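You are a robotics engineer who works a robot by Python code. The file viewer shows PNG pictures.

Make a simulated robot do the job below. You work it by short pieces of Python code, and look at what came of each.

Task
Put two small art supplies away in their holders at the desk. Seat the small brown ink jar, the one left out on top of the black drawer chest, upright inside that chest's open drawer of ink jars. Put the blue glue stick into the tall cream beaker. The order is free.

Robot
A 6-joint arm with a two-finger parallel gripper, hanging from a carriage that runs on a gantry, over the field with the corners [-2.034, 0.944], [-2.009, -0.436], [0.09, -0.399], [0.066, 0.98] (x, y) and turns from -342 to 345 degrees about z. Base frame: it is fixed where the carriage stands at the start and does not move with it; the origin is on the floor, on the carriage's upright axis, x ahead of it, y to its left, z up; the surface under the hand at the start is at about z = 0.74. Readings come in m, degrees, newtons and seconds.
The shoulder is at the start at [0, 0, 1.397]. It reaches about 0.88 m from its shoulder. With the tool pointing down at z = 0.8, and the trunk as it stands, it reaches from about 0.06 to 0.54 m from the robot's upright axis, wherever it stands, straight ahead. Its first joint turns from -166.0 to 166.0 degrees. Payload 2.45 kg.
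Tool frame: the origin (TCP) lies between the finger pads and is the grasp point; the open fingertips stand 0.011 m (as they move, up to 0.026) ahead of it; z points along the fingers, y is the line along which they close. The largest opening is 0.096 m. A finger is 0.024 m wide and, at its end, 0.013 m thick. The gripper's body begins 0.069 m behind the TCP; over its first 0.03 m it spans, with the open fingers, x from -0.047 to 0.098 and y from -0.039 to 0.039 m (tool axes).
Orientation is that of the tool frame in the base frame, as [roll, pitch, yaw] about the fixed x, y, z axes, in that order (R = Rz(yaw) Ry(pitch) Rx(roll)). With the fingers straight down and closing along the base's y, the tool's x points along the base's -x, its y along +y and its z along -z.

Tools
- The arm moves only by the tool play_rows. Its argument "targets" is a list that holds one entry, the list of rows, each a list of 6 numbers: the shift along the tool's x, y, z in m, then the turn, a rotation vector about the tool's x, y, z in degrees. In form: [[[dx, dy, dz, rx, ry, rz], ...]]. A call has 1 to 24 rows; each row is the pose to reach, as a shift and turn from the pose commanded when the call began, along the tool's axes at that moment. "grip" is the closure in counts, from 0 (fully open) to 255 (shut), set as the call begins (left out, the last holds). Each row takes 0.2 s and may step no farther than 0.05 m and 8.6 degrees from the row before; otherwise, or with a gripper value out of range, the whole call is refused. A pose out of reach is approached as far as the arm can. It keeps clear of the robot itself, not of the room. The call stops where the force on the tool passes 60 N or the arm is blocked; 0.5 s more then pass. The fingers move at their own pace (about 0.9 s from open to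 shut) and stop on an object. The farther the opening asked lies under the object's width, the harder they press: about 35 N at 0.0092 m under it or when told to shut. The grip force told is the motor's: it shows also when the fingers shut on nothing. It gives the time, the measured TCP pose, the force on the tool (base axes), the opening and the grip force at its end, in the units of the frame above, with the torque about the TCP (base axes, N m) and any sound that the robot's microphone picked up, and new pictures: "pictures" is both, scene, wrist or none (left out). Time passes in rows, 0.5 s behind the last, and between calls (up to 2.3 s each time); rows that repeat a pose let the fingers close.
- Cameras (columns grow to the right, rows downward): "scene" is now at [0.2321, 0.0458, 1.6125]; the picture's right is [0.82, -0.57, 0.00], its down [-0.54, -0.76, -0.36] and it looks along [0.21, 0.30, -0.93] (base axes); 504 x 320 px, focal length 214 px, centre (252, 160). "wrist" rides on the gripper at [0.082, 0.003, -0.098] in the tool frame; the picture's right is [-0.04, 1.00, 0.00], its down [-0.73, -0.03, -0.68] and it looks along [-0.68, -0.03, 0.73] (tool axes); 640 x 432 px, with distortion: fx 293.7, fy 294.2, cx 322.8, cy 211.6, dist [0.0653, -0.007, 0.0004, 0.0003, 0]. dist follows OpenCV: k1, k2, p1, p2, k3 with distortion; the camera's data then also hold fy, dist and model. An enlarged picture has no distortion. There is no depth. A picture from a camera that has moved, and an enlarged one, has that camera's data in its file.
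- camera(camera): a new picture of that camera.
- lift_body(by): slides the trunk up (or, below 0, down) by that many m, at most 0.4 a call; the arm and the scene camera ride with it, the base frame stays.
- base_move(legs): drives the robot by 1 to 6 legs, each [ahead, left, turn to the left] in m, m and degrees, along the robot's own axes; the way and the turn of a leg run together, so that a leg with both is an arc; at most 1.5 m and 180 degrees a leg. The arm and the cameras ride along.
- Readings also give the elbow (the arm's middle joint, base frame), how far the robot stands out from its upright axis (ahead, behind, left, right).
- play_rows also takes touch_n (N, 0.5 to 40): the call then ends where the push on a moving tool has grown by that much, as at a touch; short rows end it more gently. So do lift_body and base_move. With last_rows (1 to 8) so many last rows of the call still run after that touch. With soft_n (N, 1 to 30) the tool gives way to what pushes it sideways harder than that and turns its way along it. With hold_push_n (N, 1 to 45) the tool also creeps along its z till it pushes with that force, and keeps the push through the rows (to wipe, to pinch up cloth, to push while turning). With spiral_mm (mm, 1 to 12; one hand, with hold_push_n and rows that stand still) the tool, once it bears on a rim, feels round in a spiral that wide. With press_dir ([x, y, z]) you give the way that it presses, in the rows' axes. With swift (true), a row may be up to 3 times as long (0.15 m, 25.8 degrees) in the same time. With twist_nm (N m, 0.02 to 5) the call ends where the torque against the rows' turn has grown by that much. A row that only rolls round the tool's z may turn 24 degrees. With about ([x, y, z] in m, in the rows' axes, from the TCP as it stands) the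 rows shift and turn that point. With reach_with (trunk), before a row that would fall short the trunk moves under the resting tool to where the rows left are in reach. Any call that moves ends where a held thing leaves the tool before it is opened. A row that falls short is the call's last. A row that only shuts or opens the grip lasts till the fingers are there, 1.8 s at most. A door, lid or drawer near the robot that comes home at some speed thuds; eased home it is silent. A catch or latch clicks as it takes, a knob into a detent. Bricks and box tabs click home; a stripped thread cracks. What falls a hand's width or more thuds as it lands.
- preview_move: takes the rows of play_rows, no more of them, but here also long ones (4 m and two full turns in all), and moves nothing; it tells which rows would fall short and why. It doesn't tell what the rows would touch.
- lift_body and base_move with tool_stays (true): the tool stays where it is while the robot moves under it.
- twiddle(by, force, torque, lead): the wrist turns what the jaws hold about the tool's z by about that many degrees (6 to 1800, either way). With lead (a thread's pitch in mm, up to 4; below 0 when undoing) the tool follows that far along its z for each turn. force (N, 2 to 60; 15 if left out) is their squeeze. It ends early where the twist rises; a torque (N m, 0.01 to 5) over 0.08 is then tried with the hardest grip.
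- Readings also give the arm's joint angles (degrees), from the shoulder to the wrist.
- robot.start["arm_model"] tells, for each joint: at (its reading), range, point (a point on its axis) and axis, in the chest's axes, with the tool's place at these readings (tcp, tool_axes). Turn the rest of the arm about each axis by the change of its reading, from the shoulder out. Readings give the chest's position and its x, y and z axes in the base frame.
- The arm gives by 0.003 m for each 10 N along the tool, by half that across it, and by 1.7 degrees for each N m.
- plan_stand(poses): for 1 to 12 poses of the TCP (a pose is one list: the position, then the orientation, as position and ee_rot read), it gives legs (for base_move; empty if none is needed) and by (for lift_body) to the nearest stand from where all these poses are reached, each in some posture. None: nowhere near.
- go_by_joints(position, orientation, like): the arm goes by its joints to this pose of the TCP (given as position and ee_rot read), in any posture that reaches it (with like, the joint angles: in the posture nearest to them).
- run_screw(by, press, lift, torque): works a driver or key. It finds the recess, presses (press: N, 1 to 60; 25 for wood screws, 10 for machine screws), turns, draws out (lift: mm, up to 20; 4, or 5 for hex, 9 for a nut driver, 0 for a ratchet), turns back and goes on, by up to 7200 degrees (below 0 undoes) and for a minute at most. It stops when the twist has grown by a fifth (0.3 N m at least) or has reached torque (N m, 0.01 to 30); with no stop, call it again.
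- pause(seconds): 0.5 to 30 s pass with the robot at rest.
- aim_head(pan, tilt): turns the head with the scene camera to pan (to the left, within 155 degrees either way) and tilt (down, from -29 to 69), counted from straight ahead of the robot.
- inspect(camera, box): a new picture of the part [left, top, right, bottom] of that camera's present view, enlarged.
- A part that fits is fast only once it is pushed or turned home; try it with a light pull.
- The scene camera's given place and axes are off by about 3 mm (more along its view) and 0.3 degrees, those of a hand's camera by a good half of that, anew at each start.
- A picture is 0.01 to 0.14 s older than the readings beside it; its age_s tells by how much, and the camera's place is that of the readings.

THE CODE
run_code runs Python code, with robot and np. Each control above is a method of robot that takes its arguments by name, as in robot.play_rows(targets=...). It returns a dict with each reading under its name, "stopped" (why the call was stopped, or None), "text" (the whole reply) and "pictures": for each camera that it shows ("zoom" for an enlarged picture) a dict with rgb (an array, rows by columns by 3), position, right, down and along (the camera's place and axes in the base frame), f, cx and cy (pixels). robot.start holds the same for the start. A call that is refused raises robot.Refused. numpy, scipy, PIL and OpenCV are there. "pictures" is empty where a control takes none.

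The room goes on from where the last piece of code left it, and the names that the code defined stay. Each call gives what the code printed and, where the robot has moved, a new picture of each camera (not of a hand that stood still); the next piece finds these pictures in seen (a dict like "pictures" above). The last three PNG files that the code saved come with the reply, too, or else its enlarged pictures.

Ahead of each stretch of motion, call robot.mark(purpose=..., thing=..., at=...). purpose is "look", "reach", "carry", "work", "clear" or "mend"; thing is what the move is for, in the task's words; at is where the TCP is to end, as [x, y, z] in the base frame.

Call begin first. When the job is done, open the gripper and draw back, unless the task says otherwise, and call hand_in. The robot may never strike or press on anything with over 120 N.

Request:
begin()

```text
The code runs in /workdir/runs/start0.
clock: 0.0
position: [0.0253, 0.5271, 1.0005]
ee_rot: [-180.0, 0.0, -179.9]
wrist_force: [0.5, -0.1, -0.3]
torque: [0.05, 0.05, -0.01]
width: 0.0959
gripper_force: 0.1
joint angles: [-87.3, 35.7, 0.0, 78.4, 0.0, -114.0, 87.3]
elbow: [0.0122, 0.2343, 1.1292]
trunk travel left (down, up): [-0.591, 0.011]
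robot x, y, heading: [-0.0031, -0.0025, -0.2]
stands out: [0.331, 0.094, 0.598, 0.094]
chest position: [0.0003, 0.0002, 1.3977]
chest axes: [[1.0, 0.0, 0.0], [0.0, 1.0, 0.0], [0.0, 0.0, 1.0]]
head pan, tilt: [54.9, 68.8]
at 0 s; pictures: scene, wrist
```

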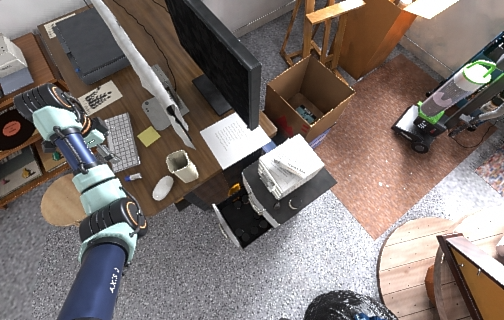

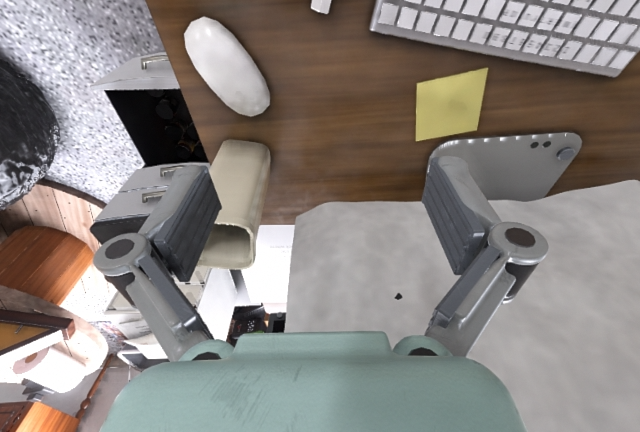

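```python
import numpy as np, cv2
from PIL import Image
s=robot.start
print({k:v for k,v in s.items() if k not in('pictures','text')})
for k,p in s['pictures'].items():
    print(k,{a:b for a,b in p.items() if a!='rgb'})
Image.fromarray(s['pictures']['scene']['rgb']).resize((1512,960),Image.LANCZOS).save('s0.png')
z1=robot.inspect(camera='scene',box=[200,125,350,255])
z2=robot.inspect(camera='scene',box=[110,125,220,215])
Image.fromarray(z1['pictures']['zoom']['rgb']).save('z1.png')
Image.fromarray(z2['pictures']['zoom']['rgb']).save('z2.png')
print(z1['text']); print({a:b for a,b in z1['pictures']['zoom'].items() if a!='rgb'})
```

```text
{'stopped': None, 'clock': 0.0, 'position': [0.0253, 0.5271, 1.0005], 'ee_rot': [-180.0, 0.0, -179.9], 'wrist_force': [0.5, -0.1, -0.3], 'torque': [0.05, 0.05, -0.01], 'width': 0.0959, 'gripper_force': 0.1, 'joint angles': [-87.3, 35.7, 0.0, 78.4, 0.0, -114.0, 87.3], 'elbow': [0.0122, 0.2343, 1.1292], 'trunk travel left (down, up)': [-0.591, 0.011], 'robot x, y, heading': [-0.0031, -0.0025, -0.2], 'stands out': [0.331, 0.094, 0.598, 0.094], 'chest position': [0.0003, 0.0002, 1.3977], 'chest axes': [[1.0, 0.0, 0.0], [0.0, 1.0, 0.0], [0.0, 0.0, 1.0]], 'head pan, tilt': [54.9, 68.8], 'arm_model': {'at': [-87.32, 35.69, 0.0, 78.35, 0.0, -114.04, 87.32], 'range': [[-164.0, 164.0], [-66.0, 124.0], [0.0, 0.0], [2.0, 147.0], [-164.0, 164.0], [-115.0, 55.0], [-172.0, 172.0]], 'point': [[0.0, 0.0, 0.1009], [0.0, 0.0, 0.0], [0.0029, 0.0619, -0.0862], [0.011, 0.2359, -0.2662], [0.0159, 0.3394, -0.2599], [0.0247, 0.528, -0.1757], [0.0247, 0.528, -0.2457]], 'axis': [[0.0, 0.0, -1.0], [0.9989, -0.0468, 0.0], [0.0, 0.0, 0.0], [0.9989, -0.0468, 0.0], [0.0427, 0.9123, 0.4074], [0.9989, -0.0468, 0.0], [0.0, 0.0, -1.0]], 'slides': [False, False, False, False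, False, False, False], 'tcp': [0.0247, 0.528, -0.3973], 'tool_axes': [[-1.0, 0.0, 0.0], [0.0, 1.0, 0.0], [0.0, 0.0, -1.0]]}}
scene {'position': array([0.2321, 0.0458, 1.6125]), 'right': array([ 0.8184, -0.5747,  0.    ]), 'down': array([-0.5357, -0.7627, -0.3624]), 'along': array([ 0.2083,  0.2965, -0.932 ]), 'f': 214.5, 'cx': 252.0, 'cy': 160.0, 'age_s': 0.032}
wrist {'position': array([-0.0566,  0.5304,  1.1004]), 'right': array([ 4.140e-02,  9.991e-01, -4.000e-04]), 'down': array([ 0.7333, -0.0302,  0.6792]), 'along': array([ 0.6787, -0.0284, -0.7339]), 'f': 293.7, 'cx': 322.8, 'cy': 211.6, 'fy': 294.2, 'dist': array([ 0.0653, -0.007 ,  0.0004,  0.0003,  0.    ]), 'model': 'radial', 'age_s': 0.028}
2.46 times; it has an f, cx and cy of its own
{'position': array([0.2321, 0.0458, 1.6125]), 'right': array([ 0.8184, -0.5747,  0.    ]), 'down': array([-0.5357, -0.7627, -0.3624]), 'along': array([ 0.2083,  0.2965, -0.932 ]), 'f': 528.0, 'cx': 195.4, 'cy': 86.2, 'age_s': 0.032}
at 0 s; pictures: s0.png, z1.png, z2.png
```

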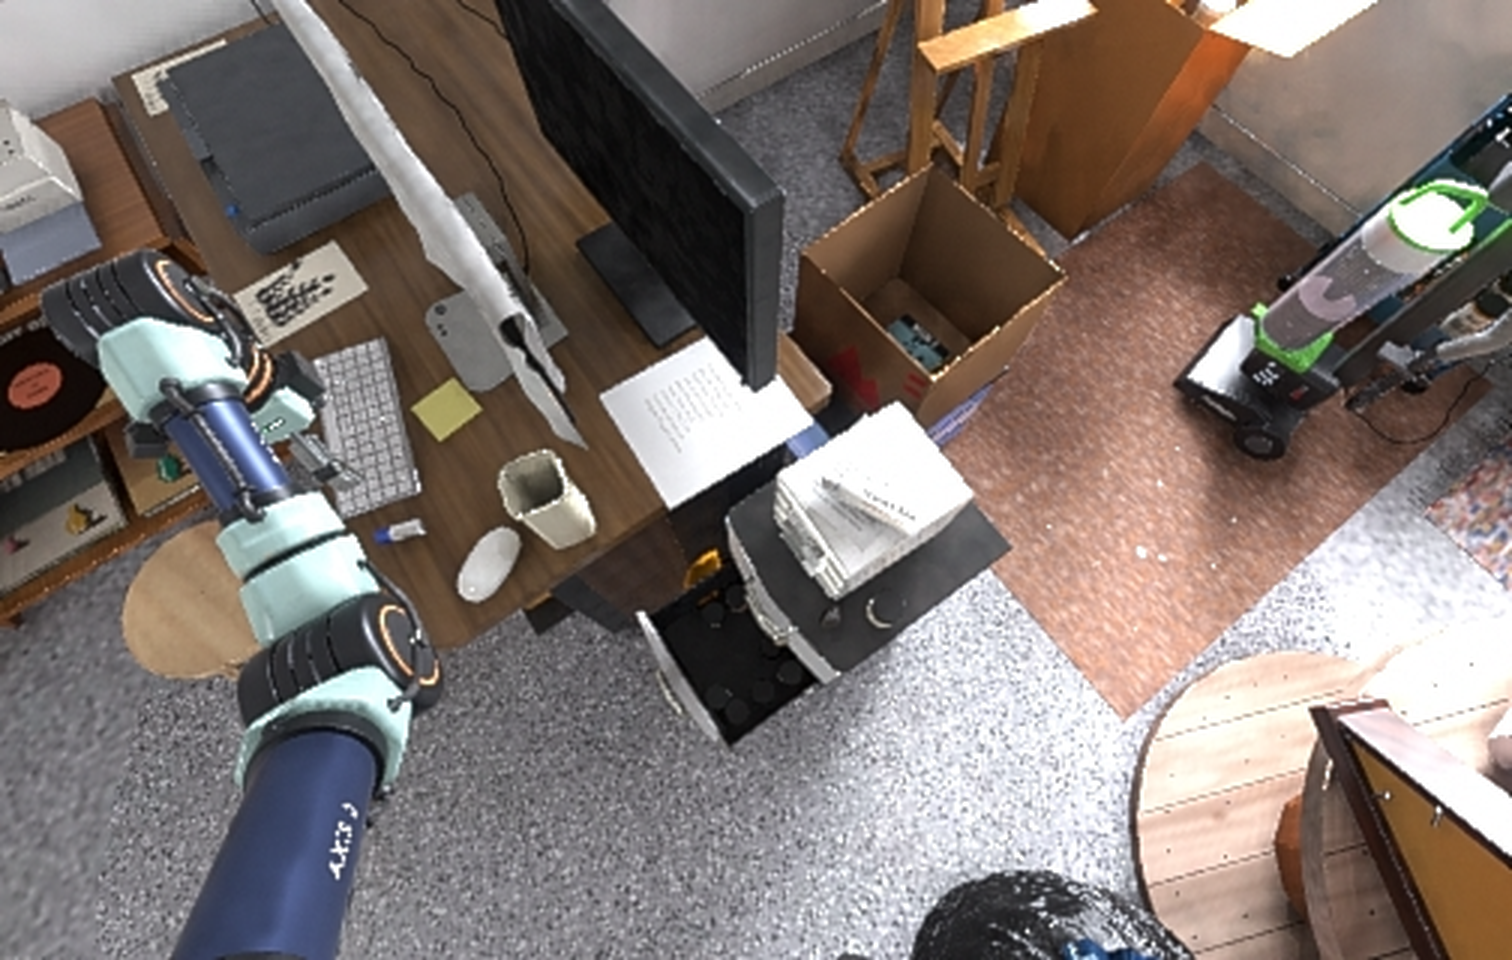

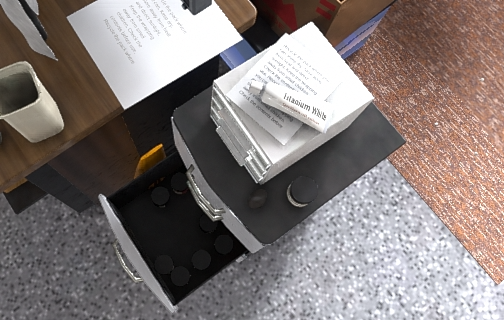

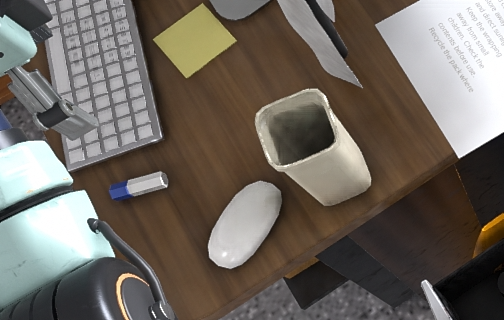

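```python
def zoom(cam,box,name,gamma=1.0,scale=2):
    z=robot.inspect(camera=cam,box=box)['pictures']['zoom']
    im=z['rgb'].astype(float)/255
    im=(np.clip(im,0,1)**gamma*255).astype(np.uint8)
    I=Image.fromarray(im); I=I.resize((I.width*scale,I.height*scale),Image.LANCZOS); I.save(name)
    print(name,{a:b for a,b in z.items() if a in('f','cx','cy')}, z['rgb'].shape)
    return z
zj=zoom('scene',[250,178,329,228],'z1.png',0.55)
zd=zoom('scene',[195,175,313,250],'z2.png',0.45)
zg=zoom('scene',[112,140,206,200],'z3.png',0.9)
```

```text
z1.png {'f': 1368.4, 'cx': 12.8, 'cy': -114.3} (320, 504, 3)
z2.png {'f': 915.1, 'cx': 243.5, 'cy': -64.0} (320, 504, 3)
z3.png {'f': 1143.9, 'cx': 748.0, 'cy': 106.7} (320, 504, 3)
at 0 s; pictures: z1.png, z2.png, z3.png
```

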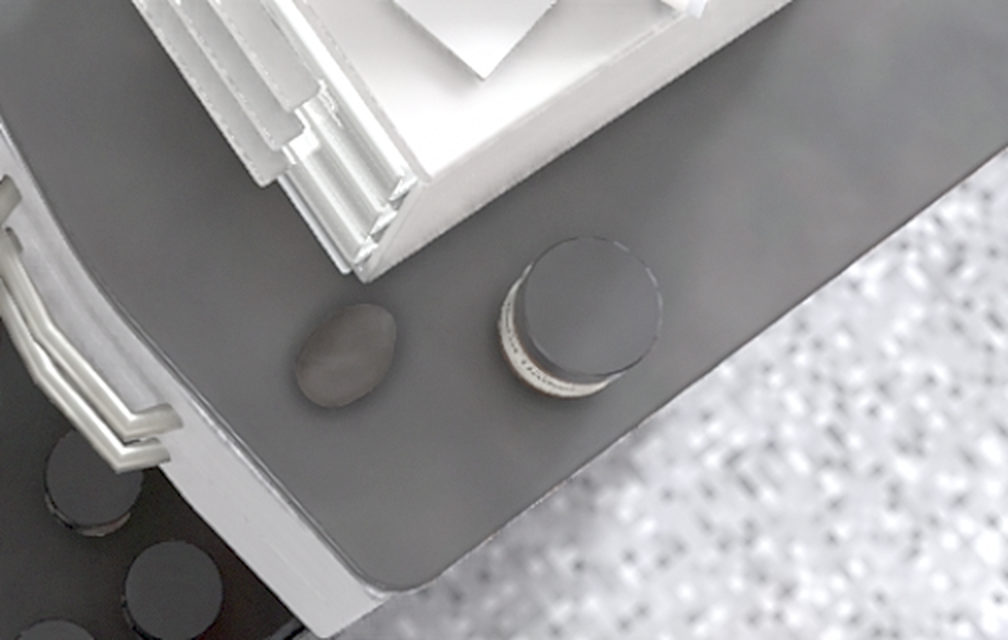

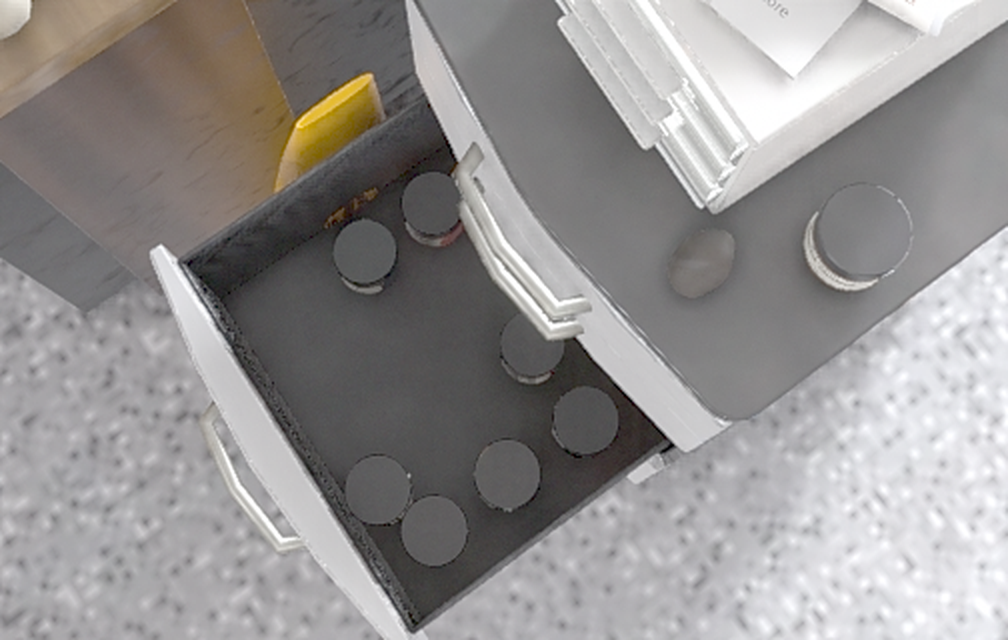

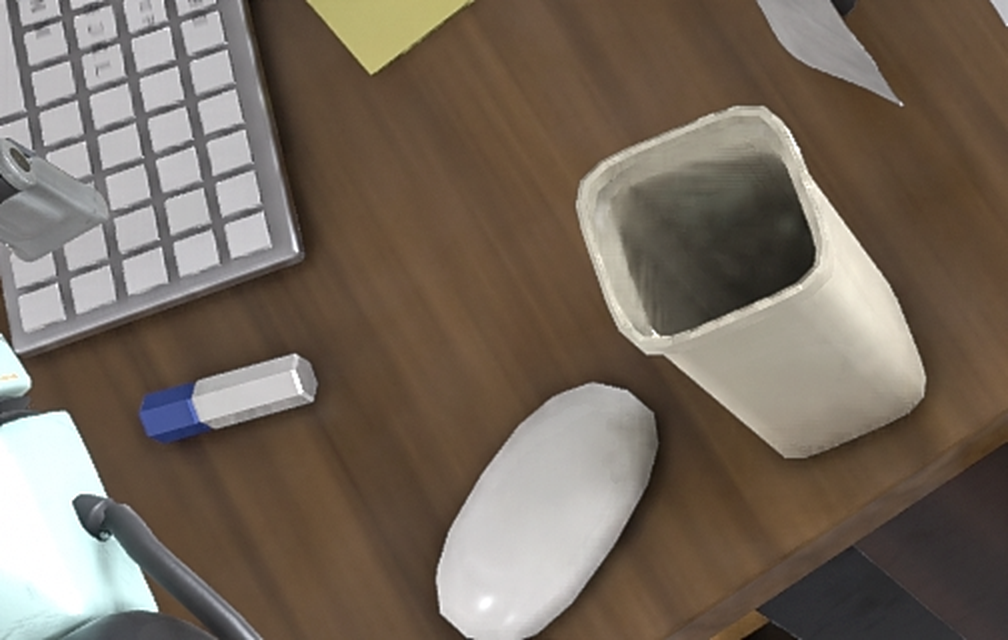

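```python
wa=zoom('wrist',[150,120,330,290],'z1.png',0.8)
wb=zoom('wrist',[60,30,270,290],'z2.png',0.5)
wc=zoom('wrist',[170,0,520,160],'z3.png',0.9)
```

```text
z1.png {'f': 757.1, 'cx': 528.9, 'cy': 234.2} (435, 640, 3)
z2.png {'f': 501.5, 'cx': 536.5, 'cy': 302.3} (435, 640, 3)
z3.png {'f': 549.9, 'cx': 281.0, 'cy': 400.0} (435, 640, 3)
at 0 s; pictures: z1.png, z2.png, z3.png
```

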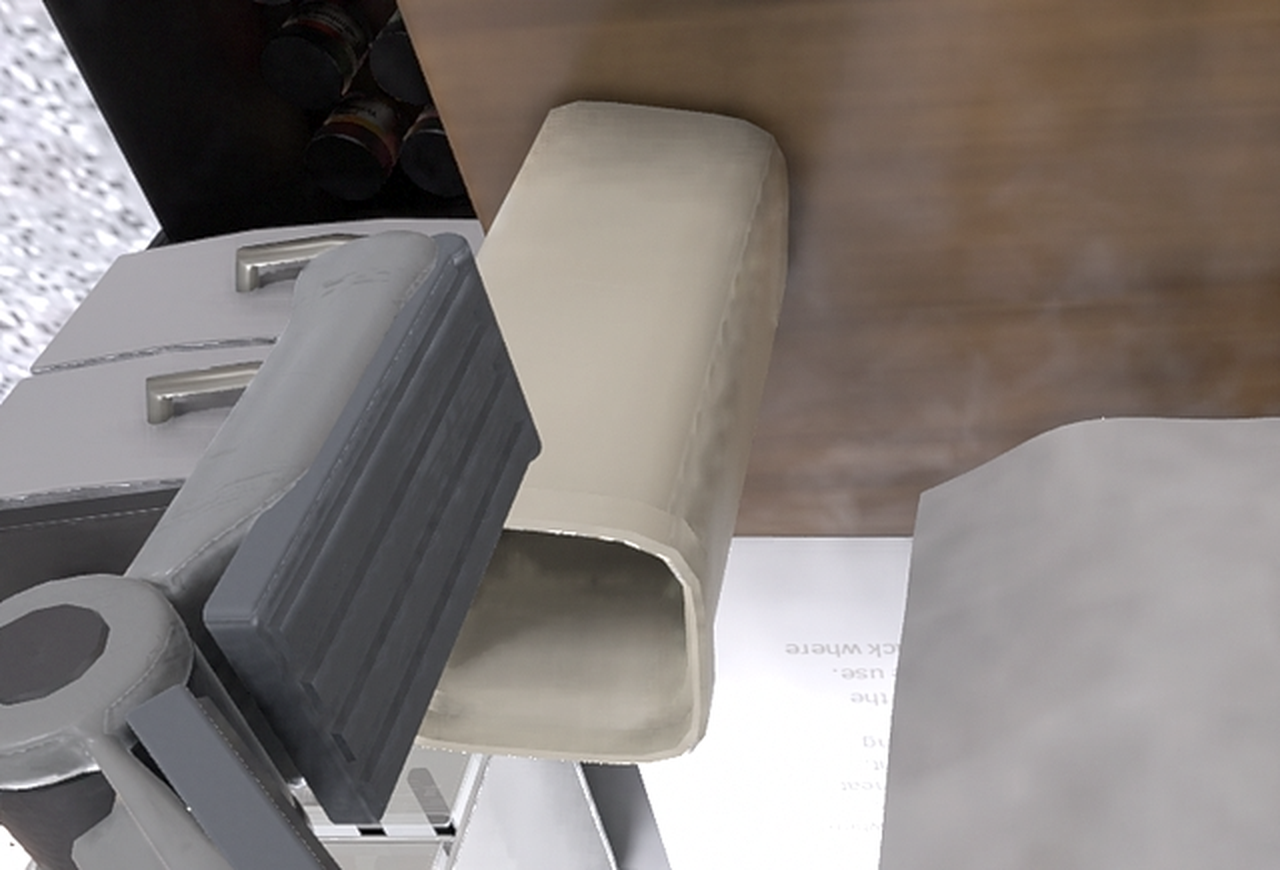

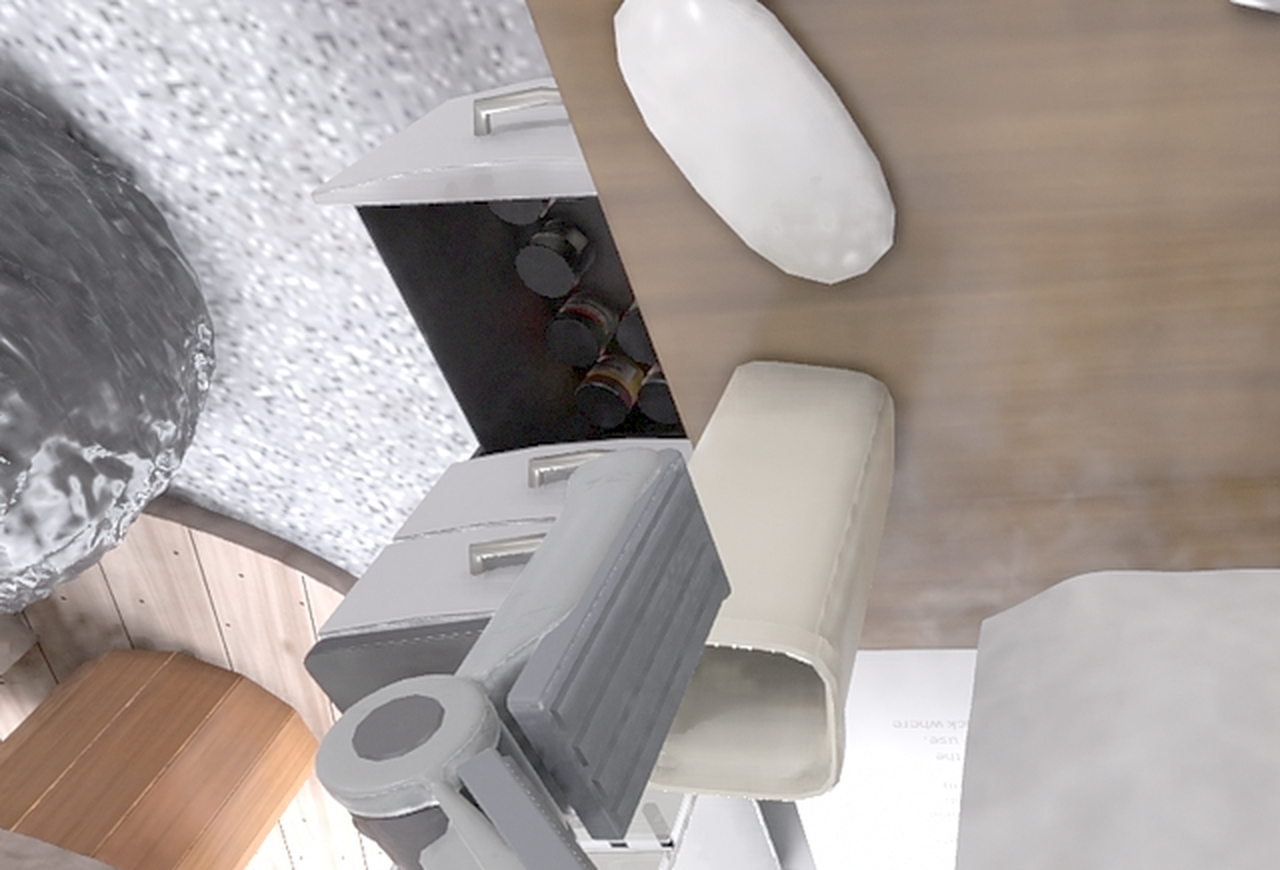

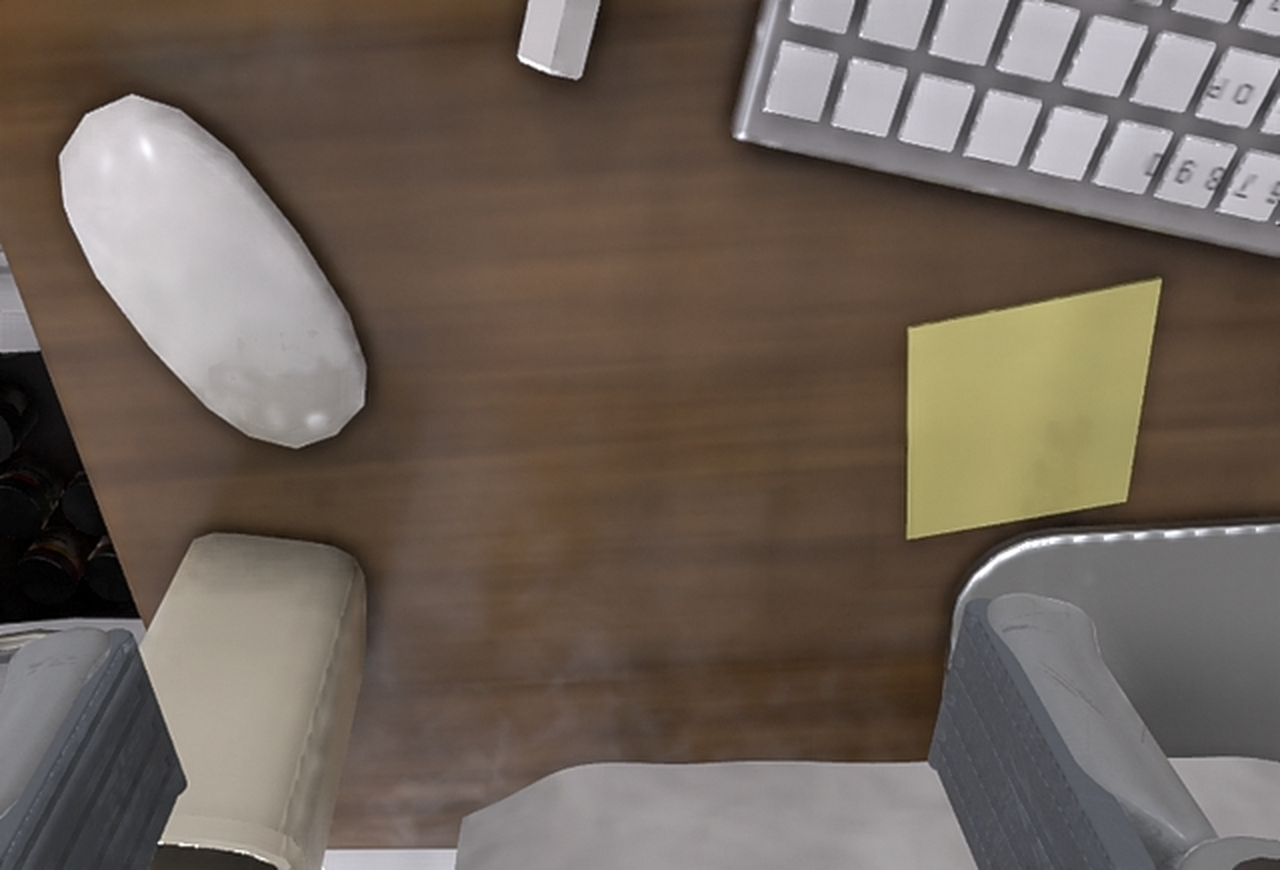

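```python
np.set_printoptions(precision=4,suppress=True)
def ray(p,u,v,sc=1):
    if sc!=1: u=u/sc; v=v/sc
    if 'dist' in p and p['dist'] is not None:
        K=np.array([[p['f'],0,p['cx']],[0,p.get('fy',p['f']),p['cy']],[0,0,1]])
        x,y=cv2.undistortPoints(np.array([[[u,v]]],float),K,np.array(p['dist'],float))[0,0]
    else:
        x=(u-p['cx'])/p['f']; y=(v-p['cy'])/p['f']
    d=np.array(p['along'])+x*np.array(p['right'])+y*np.array(p['down'])
    return np.array(p['position']),d/np.linalg.norm(d)
def onz(p,u,v,z,sc=1):
    o,d=ray(p,u,v,sc); return o+d*(z-o[2])/d[2]
def tri(*rays):
    A=np.zeros((3,3));b=np.zeros(3)
    for o,d in rays:
        M=np.eye(3)-np.outer(d,d);A+=M;b+=M@o
    x=np.linalg.solve(A,b)
    return x,round(max(np.linalg.norm(np.cross(x-o,d)) for o,d in rays),4)
def proj(p,X):
    X=np.atleast_2d(X)-np.array(p['position'])
    x=X@np.array(p['right']);y=X@np.array(p['down']);z=X@np.array(p['along'])
    x=x/z;y=y/z
    if 'dist' in p and p['dist'] is not None:
        k1,k2,p1,p2,k3=p['dist'];r2=x*x+y*y;k=1+k1*r2+k2*r2*r2+k3*r2**3
        x,y=x*k+2*p1*x*y+p2*(r2+2*x*x),y*k+p1*(r2+2*y*y)+2*p2*x*y
    return np.c_[p['f']*x+p['cx'],p.get('fy',p['f'])*y+p['cy']]
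S0=s['pictures']['scene'];W0=s['pictures']['wrist']
print(list(wa.keys()))
print('note corner',tri(ray(zg,372,74,2),ray(wc,908,328,2)))
print('kbd corner',tri(ray(zg,302,258,2),ray(wc,737,135,2)))
print('beaker rim corner near-left',tri(ray(zg,583,185,2),ray(wa,680,560,2)))
print('beaker rim corner far-left',tri(ray(zg,755,108,2),ray(wa,690,752,2)))
print('beaker base corner',tri(ray(zg,785,456,2),ray(wa,577,101,2)))
print('beaker base corner',tri(ray(zg,808,457,2),ray(wa,552,109,2)))
print('cloth corner',tri(ray(zg,902,104,2),ray(wa,921,493,2)))
print('drawer front corner',tri(ray(zd,413,628,2),ray(wb,356,207,2)))
print('drawer back at chest',tri(ray(zd,670,447,2),ray(wb,482,452,2)))
print('top drawer front corner',tri(ray(zj,385,597,2),ray(wb,318,634,2)))
print('2nd drawer low corner',tri(ray(zj,322,638,2),ray(wb,451,464,2)))
print('handle top',tri(ray(zj,130,435,2),ray(wa,155,420,2)))
print('handle 2nd',tri(ray(zj,120,465,2),ray(wa,243,290,2)))
print('jar in drawer',tri(ray(zd,507,474,2),ray(wb,546,270,2)))
print('jar in drawer2',tri(ray(zd,585,421,2),ray(wb,576,340,2)))
for n,(u,v) in dict(a=(146,418),b=(302,377),c=(200,408)).items(): print('glue',n,onz(zg,u,v,0.755,2))
```

```text
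['position', 'right', 'down', 'along', 'f', 'cx', 'cy', 'age_s', 'rgb']
note corner (array([0.0767, 0.6373, 0.7456]), np.float64(0.0041))
kbd corner (array([0.0196, 0.5779, 0.7496]), np.float64(0.0028))
beaker rim corner near-left (array([0.146 , 0.4526, 0.9051]), np.float64(0.0017))
beaker rim corner far-left (array([0.2057, 0.443 , 0.9053]), np.float64(0.0029))
beaker base corner (array([0.1386, 0.3973, 0.7439]), np.float64(0.002))
beaker base corner (array([0.1437, 0.3908, 0.7421]), np.float64(0.0045))
cloth corner (array([0.2495, 0.4803, 0.7818]), np.float64(0.0036))
drawer front corner (array([0.1808, 0.0501, 0.4401]), np.float64(0.0016))
drawer back at chest (array([0.3701, 0.0462, 0.44  ]), np.float64(0.0018))
top drawer front corner (array([0.3721, 0.0353, 0.6466]), np.float64(0.0036))
2nd drawer low corner (array([0.3696, 0.0362, 0.4622]), np.float64(0.0029))
handle top (array([0.3406, 0.1345, 0.622 ]), np.float64(0.0025))
handle 2nd (array([0.3404, 0.1354, 0.5307]), np.float64(0.0024))
jar in drawer (array([0.2798, 0.0923, 0.3233]), np.float64(0.0031))
jar in drawer2 (array([0.3436, 0.0902, 0.3186]), np.float64(0.0026))
glue a [-0.0547  0.5503  0.755 ]
glue b [0.0019 0.5309 0.755 ]
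glue c [-0.0359  0.542   0.755 ]
at 0 s; pictures: none, as the robot has not moved
```

```python
zm=zoom('scene',[110,60,268,160],'z1.png',0.8)
zs=zoom('scene',[100,155,179,205],'z2.png',0.8,scale=3)
ws=zoom('wrist',[270,0,377,72],'z3.png',0.9)
print('outer rim');
for uv in [(583,181),(606,158),(728,109),(762,106),(780,118),(812,185),(830,255),(800,292),(668,352),(645,354),(620,328),(577,208)]: print(onz(zg,*uv,0.905,2))
print('inner rim')
for uv in [(596,195),(615,168),(735,120),(765,120),(798,185),(815,255),(795,282),(668,337),(645,335),(625,305),(594,215)]: print(onz(zg,*uv,0.905,2))
print('desk edge',onz(zg,690,630,0.742,2),onz(zg,1005,415,0.742,2),onz(S0,440/3,655/3,0.742),onz(S0,115/3,80/3,0.742),onz(S0,205/3,265/3,0.742))
for z in (1.0,1.05,1.1,1.15,1.2): print('cloth top',onz(S0,510/3,320/3,z),onz(S0,290/3,0,z),'black mon top',onz(S0,765/3,195/3,z))
print('black mon bottom',onz(S0,760/3,390/3,0.80))
print('drawer rim',[onz(zd,*uv,0.44,2) for uv in [(413,628),(670,447),(183,264),(425,97),(290,462)]])
print('jars',[onz(zd,*uv,0.321,2) for uv in [(507,474),(585,421),(434,530),(378,489),(531,346),(365,251),(433,204)]])
print('jar top',[onz(zj,593,306,z,2) for z in (0.69,0.70,0.71)], 138/2/1368.4*0.92*0.95)
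print('lump',onz(zj,347,355,0.665,2),'white box corner',onz(zj,366,281,0.655,2),onz(zj,790,0,0.655,2))
```

```text
z1.png {'f': 684.2, 'cx': 453.0, 'cy': 319.5} (320, 504, 3)
z2.png {'f': 1368.4, 'cx': 969.7, 'cy': 32.4} (320, 504, 3)
z3.png {'f': 1784.3, 'cx': 315.8, 'cy': 1257.7} (435, 640, 3)
outer rim
[0.1476 0.4554 0.905 ]
[0.1577 0.4585 0.905 ]
[0.1997 0.4509 0.905 ]
[0.2096 0.4453 0.905 ]
[0.2124 0.4379 0.905 ]
[0.2094 0.4103 0.905 ]
[0.2022 0.385  0.905 ]
[0.1878 0.3793 0.905 ]
[0.1428 0.3857 0.905 ]
[0.1364 0.3894 0.905 ]
[0.1339 0.402  0.905 ]
[0.1415 0.4479 0.905 ]
inner rim
[0.1488 0.4484 0.905 ]
[0.1585 0.4535 0.905 ]
[0.1997 0.446  0.905 ]
[0.2079 0.4402 0.905 ]
[0.2056 0.4129 0.905 ]
[0.1981 0.3878 0.905 ]
[0.1882 0.3833 0.905 ]
[0.1452 0.3903 0.905 ]
[0.1394 0.3952 0.905 ]
[0.1389 0.4081 0.905 ]
[0.145  0.4424 0.905 ]
desk edge [0.0772 0.3599 0.742 ] [0.219  0.3643 0.742 ] [-0.0545  0.3594  0.742 ] [-0.1053  1.7001  0.742 ] [-0.1044  1.1659  0.742 ]
cloth top [0.2529 0.5593 1.    ] [0.2462 1.2321 1.    ] black mon top [0.5949 0.543  1.    ]
cloth top [0.2512 0.5174 1.05  ] [0.2451 1.1353 1.05  ] black mon top [0.5653 0.5024 1.05  ]
cloth top [0.2495 0.4755 1.1   ] [0.2439 1.0385 1.1   ] black mon top [0.5357 0.4618 1.1   ]
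cloth top [0.2478 0.4336 1.15  ] [0.2427 0.9416 1.15  ] black mon top [0.5061 0.4212 1.15  ]
cloth top [0.2461 0.3916 1.2   ] [0.2416 0.8448 1.2   ] black mon top [0.4764 0.3806 1.2   ]
black mon bottom [0.4979 0.4142 0.8   ]
drawer rim [array([0.1822, 0.0509, 0.44  ]), array([0.3687, 0.0451, 0.44  ]), array([0.1829, 0.3113, 0.44  ]), array([0.3698, 0.3126, 0.44  ]), array([0.1734, 0.1716, 0.44  ])]
jars [array([0.2825, 0.0941, 0.321 ]), array([0.3456, 0.0916, 0.321 ]), array([0.2224, 0.0931, 0.321 ]), array([0.2063, 0.136 , 0.321 ]), array([0.3444, 0.153 , 0.321 ]), array([0.287 , 0.2726, 0.321 ]), array([0.3447, 0.2725, 0.321 ])]
jar top [array([0.4835, 0.0719, 0.69  ]), array([0.4808, 0.0716, 0.7   ]), array([0.4781, 0.0713, 0.71  ])] 0.04407044723764981
lump [0.4106 0.1081 0.665 ] white box corner [0.4336 0.1253 0.655 ] [0.6223 0.1177 0.655 ]
at 0 s; pictures: z1.png, z2.png, z3.png
```

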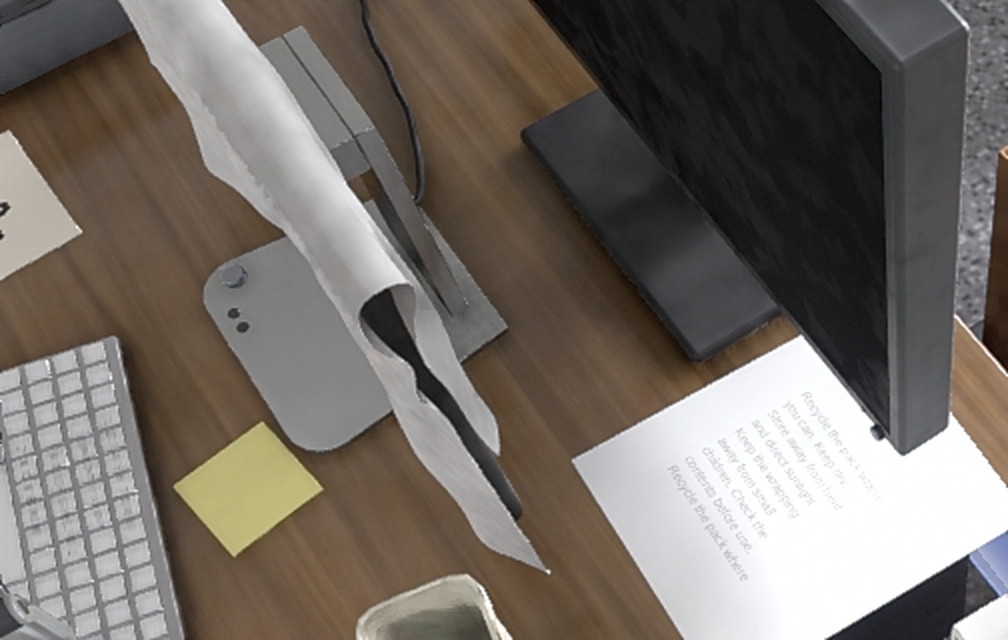

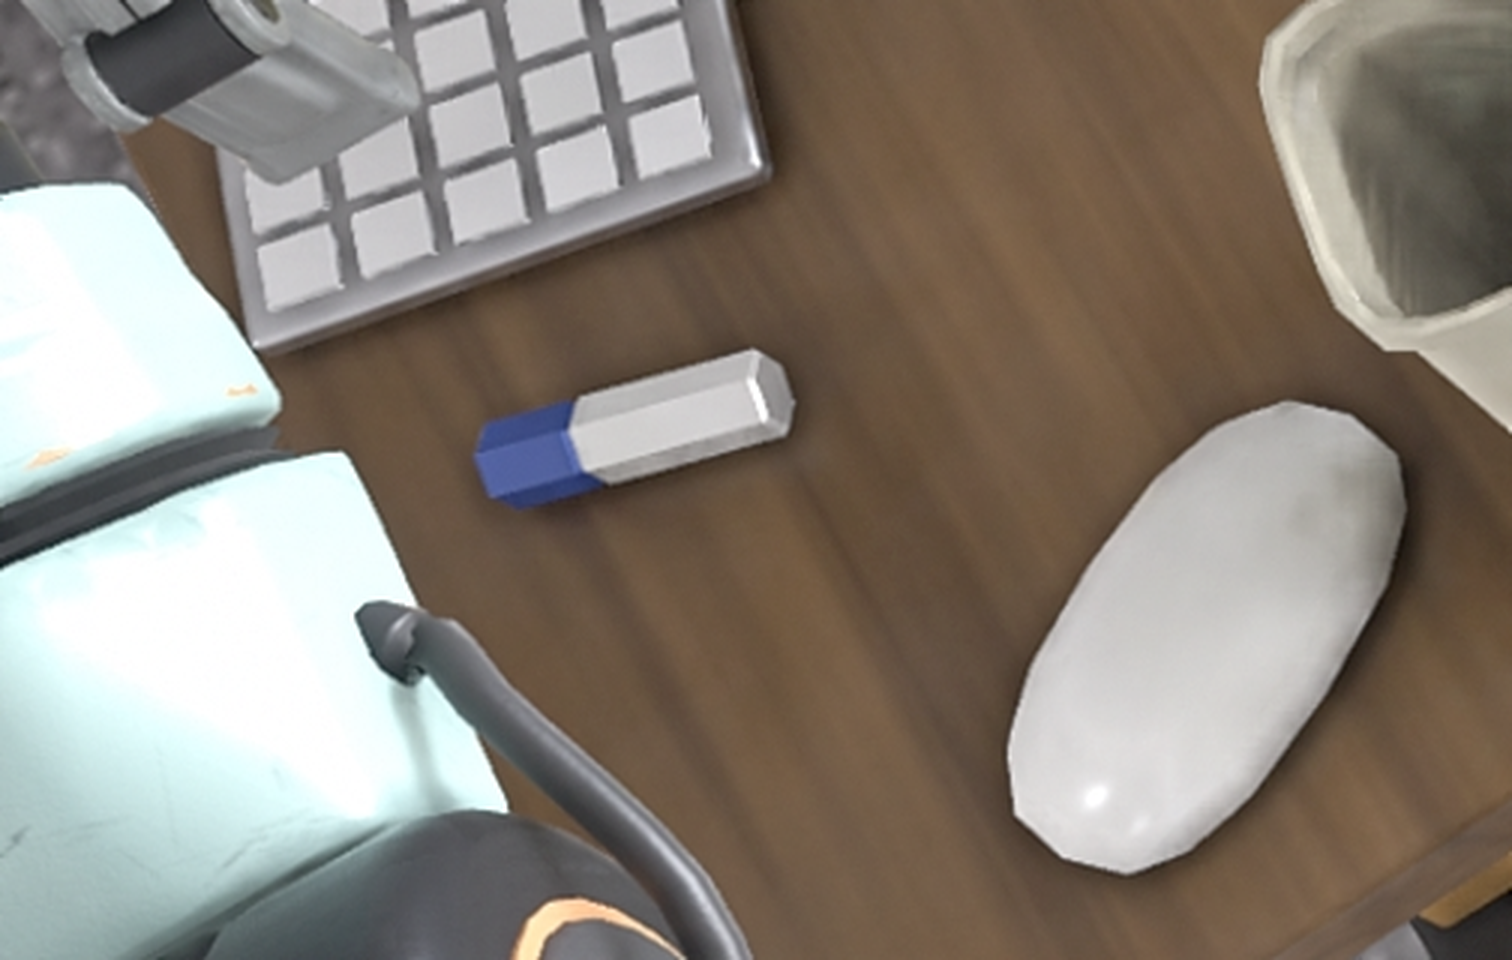

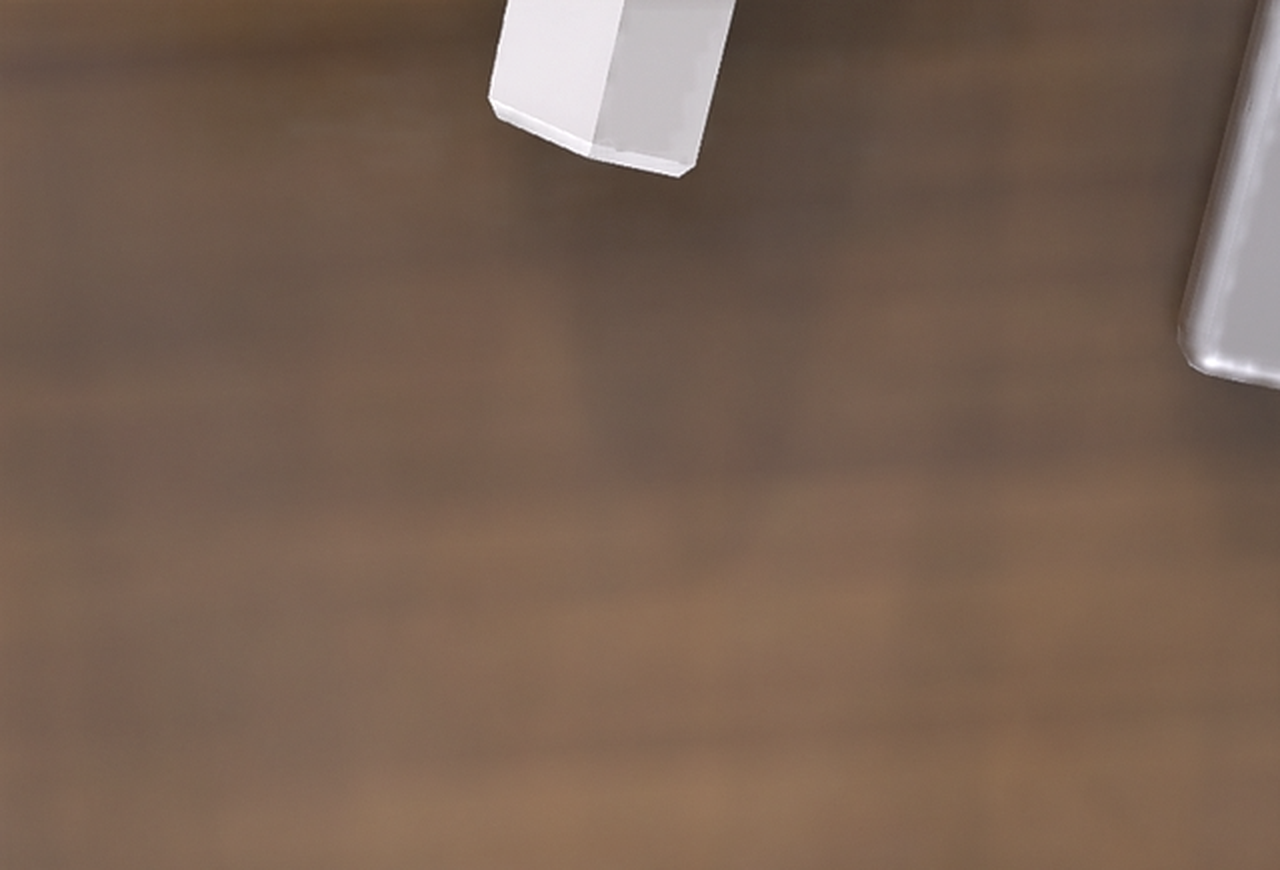

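```python
from scipy.spatial.transform import Rotation as Rot, Slerp
from scipy.optimize import least_squares
print('ridge white end',tri(ray(zs,746,378,3),ray(ws,595,143,2)))
print('left upper white end',tri(ray(zs,752,349,3),ray(ws,696,165,2)))
print('right upper white end',tri(ray(zs,762,422,3),ray(ws,489,97,2)))
print('ridge ends',onz(zs,746,378,0.762,3),onz(zs,476,455,0.762,3))
print('ridge wrist',onz(ws,595,143,0.762,2),onz(ws,624,0,0.762,2))
print('kbd',onz(zs,255,352,0.745,3),onz(zs,772,178,0.745,3),'desk front',onz(zs,120,140,0.742,3))
am=s['arm_model']
Q0=np.array(am['at']);PT=np.array(am['point']);AX=np.array(am['axis']);RG=np.array(am['range'])
def fk(q,allp=False):
    R=np.eye(3);t=np.zeros(3);pts=[]
    for i in range(7):
        pts.append(R@PT[i]+t)
        if i==2: continue
        Ri=Rot.from_rotvec(AX[i]/np.linalg.norm(AX[i])*np.radians(q[i]-Q0[i])).as_matrix()
        ti=PT[i]-Ri@PT[i]
        t=R@ti+t;R=R@Ri
    p=R@np.array(am['tcp'])+t;Rt=R@np.array(am['tool_axes']).T
    return (p,Rt,np.array(pts)) if allp else (p,Rt)
IDX=[0,1,3,4,5,6]
def ik(p,R,chest,q0,head=0):
    Rc=Rot.from_euler('z',head,degrees=True).as_matrix()
    pl=Rc.T@(np.array(p)-np.array(chest));Rl=Rc.T@R
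    def f(x):
        q=np.zeros(7);q[IDX]=x;a,b=fk(q)
        return np.r_[(a-pl)*5,Rot.from_matrix(b@Rl.T).as_rotvec()]
    r=least_squares(f,np.array(q0)[IDX],x_scale=30)
    q=np.zeros(7);q[IDX]=r.x
    m=np.minimum(q-RG[:,0],RG[:,1]-q)[IDX].min()
    return q,np.linalg.norm(r.fun),m
def toolR(xaz,tilt=0):
    # fingers down, tool x towards azimuth xaz; tilt>0 swings fingers towards +tool x
    a=np.radians(xaz);x=np.array([np.cos(a),np.sin(a),0]);z=np.array([0,0,-1.]);y=np.cross(z,x)
    return np.c_[x,y,z]@Rot.from_euler('y',tilt,degrees=True).as_matrix()
np.set_printoptions(precision=3,suppress=True,linewidth=150)
for ch in ([0,0,1.397],[0,0,1.33],[0,0,1.27],[0,0,1.2],[0,0.1,1.35],[-0.1,0.15,1.35],[-0.2,0.2,1.397],[0,0.2,1.397]):
    print(ch)
    for n,p,R in [('grasp camdown',[-0.06,0.55,0.768],toolR(163,-45)),('grasp camup',[-0.06,0.55,0.768],toolR(-17,55)),('beaker',[0.173,0.418,0.91],toolR(168,0)),('beaker hi',[0.173,0.418,0.99],toolR(168,0)),('beaker tilt',[0.173,0.418,0.97],toolR(78,30))]:
        q,e,m=ik(p,R,ch,Q0);print('  ',n,q.round(0),round(e,3),round(m),'elbow',fk(q,True)[2][3]+ch)
```

```text
ridge white end (array([-0.    ,  0.5272,  0.7667]), np.float64(0.0035))
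left upper white end (array([0.0025, 0.5352, 0.7619]), np.float64(0.0035))
right upper white end (array([-0.0027,  0.5188,  0.762 ]), np.float64(0.0035))
ridge ends [0.0014 0.5322 0.762 ] [-0.0534  0.5495  0.762 ]
ridge wrist [-0.0021  0.5251  0.762 ] [-0.0115  0.5278  0.762 ]
kbd [-0.0897  0.6099  0.745 ] [0.0212 0.5822 0.745 ] desk front [-0.0966  0.6774  0.742 ]
[0, 0, 1.397]
   grasp camdown [-108.   46.    0.   13.  -34.  -72.  136.] 0.433 11 elbow [-0.089  0.267  1.179]
   grasp camup [-110.   46.    0.   13.  -39.  -75.  -43.] 0.53 11 elbow [-0.097  0.261  1.175]
   beaker [ -68.   19.    0.   88.    0. -107.   80.] 0.0 8 elbow [0.058 0.14  1.075]
   beaker hi [ -68.   23.    0.   98.    0. -121.   80.] 0.0 -6 elbow [0.066 0.16  1.086]
   beaker tilt [-64.   4.   0. 115.   7. -90. 168.] 0.0 4 elbow [0.026 0.055 1.046]
[0, 0, 1.33]
   grasp camdown [-109.   51.    0.   13.  -34.  -81.  133.] 0.299 11 elbow [-0.097  0.282  1.136]
   grasp camup [-111.   50.    0.   13.  -40.  -84.  -45.] 0.394 11 elbow [-0.106  0.275  1.131]
   beaker [ -68.   22.    0.   96.    0. -119.   80.] 0.0 -4 elbow [0.064 0.156 1.017]
   beaker hi [ -68.   29.    0.  103.    0. -132.   80.] 0.0 -17 elbow [0.077 0.186 1.037]
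   beaker tilt [ -64.    9.    0.  123.    7. -102.  169.] 0.0 3 elbow [0.041 0.084 0.987]
[0, 0, 1.27]
   grasp camdown [-109.   55.    0.   13.  -34.  -89.  131.] 0.194 11 elbow [-0.103  0.294  1.099]
   grasp camup [-111.   54.    0.   13.  -41.  -92.  -48.] 0.287 11 elbow [-0.112  0.287  1.092]
   beaker [ -68.   27.    0.  102.   -0. -129.   80.] 0.0 -14 elbow [0.073 0.178 0.97 ]
   beaker hi [ -68.   35.    0.  106.    0. -141.   80.] 0.0 -26 elbow [0.088 0.214 1.   ]
   beaker tilt [ -64.   16.    0.  127.    8. -114.  171.] 0.0 1 elbow [0.058 0.12  0.94 ]
[0, 0, 1.2]
   grasp camdown [-109.   61.    0.   13.  -35.  -98.  128.] 0.091 11 elbow [-0.109  0.308  1.058]
   grasp camup [-111.   59.    0.   13.  -42. -100.  -51.] 0.179 11 elbow [-0.118  0.3    1.05 ]
   beaker [ -68.   34.    0.  106.    0. -139.   80.] 0.0 -24 elbow [0.086 0.209 0.925]
   beaker hi [ -68.   43.    0.  107.    0. -150.   80.] 0.0 -35 elbow [0.103 0.248 0.967]
   beaker tilt [ -64.   26.    0.  130.    9. -127.  173.] 0.0 -12 elbow [0.082 0.17  0.898]
[0, 0.1, 1.35]
   grasp camdown [-113.   46.    0.   13.  -33.  -87.  139.] 0.081 11 elbow [-0.108  0.357  1.129]
   grasp camup [-115.   45.    0.   13.  -38.  -91.  -39.] 0.186 11 elbow [-0.116  0.35   1.124]
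   beaker [ -61.    8.    0.  114.   -0. -121.   73.] 0.0 -6 elbow [0.04  0.174 1.004]
   beaker hi [ -61.   15.    0.  122.   -0. -136.   73.] 0.0 -21 elbow [0.06  0.21  1.017]
   beaker tilt [ -54.   -6.    0.  136.   12. -102.  162.] 0.0 10 elbow [0.001 0.101 0.994]
[-0.1, 0.15, 1.35]
   grasp camdown [-104.   24.    0.   51.  -38.  -99.  123.] 0.0 16 elbow [-0.142  0.321  1.041]
   grasp camup [-106.   47.    0.   -3.  -43.  -85.  -36.] 0.0 -5 elbow [-0.181  0.424  1.138]
   beaker [ -44.   11.    0.  110.    0. -120.   56.] 0.0 -5 elbow [-0.027  0.222  1.009]
   beaker hi [ -44.   17.    0.  117.   -0. -135.   56.] 0.0 -20 elbow [0.001 0.249 1.023]
   beaker tilt [ -33.    0.    0.  129.   22. -106.  145.] 0.0 9 elbow [-0.067  0.171  0.996]
[-0.2, 0.2, 1.397]
   grasp camdown [-91.  14.   0.  56. -42. -88. 117.] 0.0 27 elbow [-0.203  0.323  1.063]
   grasp camup [-95.  21.   0.  39. -50. -89. -53.] 0.0 26 elbow [-0.213  0.359  1.079]
   beaker [ -30.   16.    0.   93.    0. -109.   42.] 0.0 6 elbow [-0.085  0.267  1.067]
   beaker hi [ -30.   20.    0.  103.   -0. -123.   42.] 0.0 -8 elbow [-0.065  0.279  1.078]
   beaker tilt [ -17.    7.    0.  111.   26. -101.  128.] 0.0 14 elbow [-0.122  0.224  1.051]
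[0, 0.2, 1.397]
   grasp camdown [-118.   28.    0.   34.  -30.  -96.  141.] 0.0 19 elbow [-0.093  0.375  1.101]
   grasp camup [-120.   37.    0.   13.  -34.  -92.  -31.] 0.077 11 elbow [-0.121  0.409  1.136]
   beaker [ -52.   -8.    0.  122.    0. -114.   64.] 0.0 1 elbow [-0.009  0.189  1.041]
   beaker hi [ -52.   -2.    0.  133.    0. -131.   64.] 0.0 -16 elbow [0.015 0.218 1.042]
   beaker tilt [-36. -22.   0. 140.  20. -94. 143.] 0.0 7 elbow [-0.082  0.14   1.056]
at 0 s; pictures: none, as the robot has not moved
```

```python
def poseof(r): return np.array(r['position']),Rot.from_euler('xyz',r['ee_rot'],degrees=True).as_matrix()
P0,R0=poseof(s)
def ontoolx(p,u,v,x,P,R,sc=1):
    o,d=ray(p,u,v,sc);o=R.T@(o-P);d=R.T@d
    return o+d*(x-o[0])/d[0]
np.set_printoptions(precision=4)
wf=zoom('wrist',[360,140,600,370],'z1.png',0.8)
wl=zoom('wrist',[50,140,290,370],'z2.png',0.8)
za=zoom('scene',[0,70,158,180],'z3.png',0.7,scale=3)
print(R0.T@(W0['position']-P0))
```

```text
z1.png {'f': 564.7, 'cx': 35.7, 'cy': 136.8} (435, 640, 3)
z2.png {'f': 564.6, 'cx': 601.3, 'cy': 136.7} (435, 640, 3)
z3.png {'f': 624.0, 'cx': 733.1, 'cy': 261.8} (320, 504, 3)
[ 0.0819  0.0034 -0.0999]
at 0 s; pictures: z1.png, z2.png, z3.png
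```

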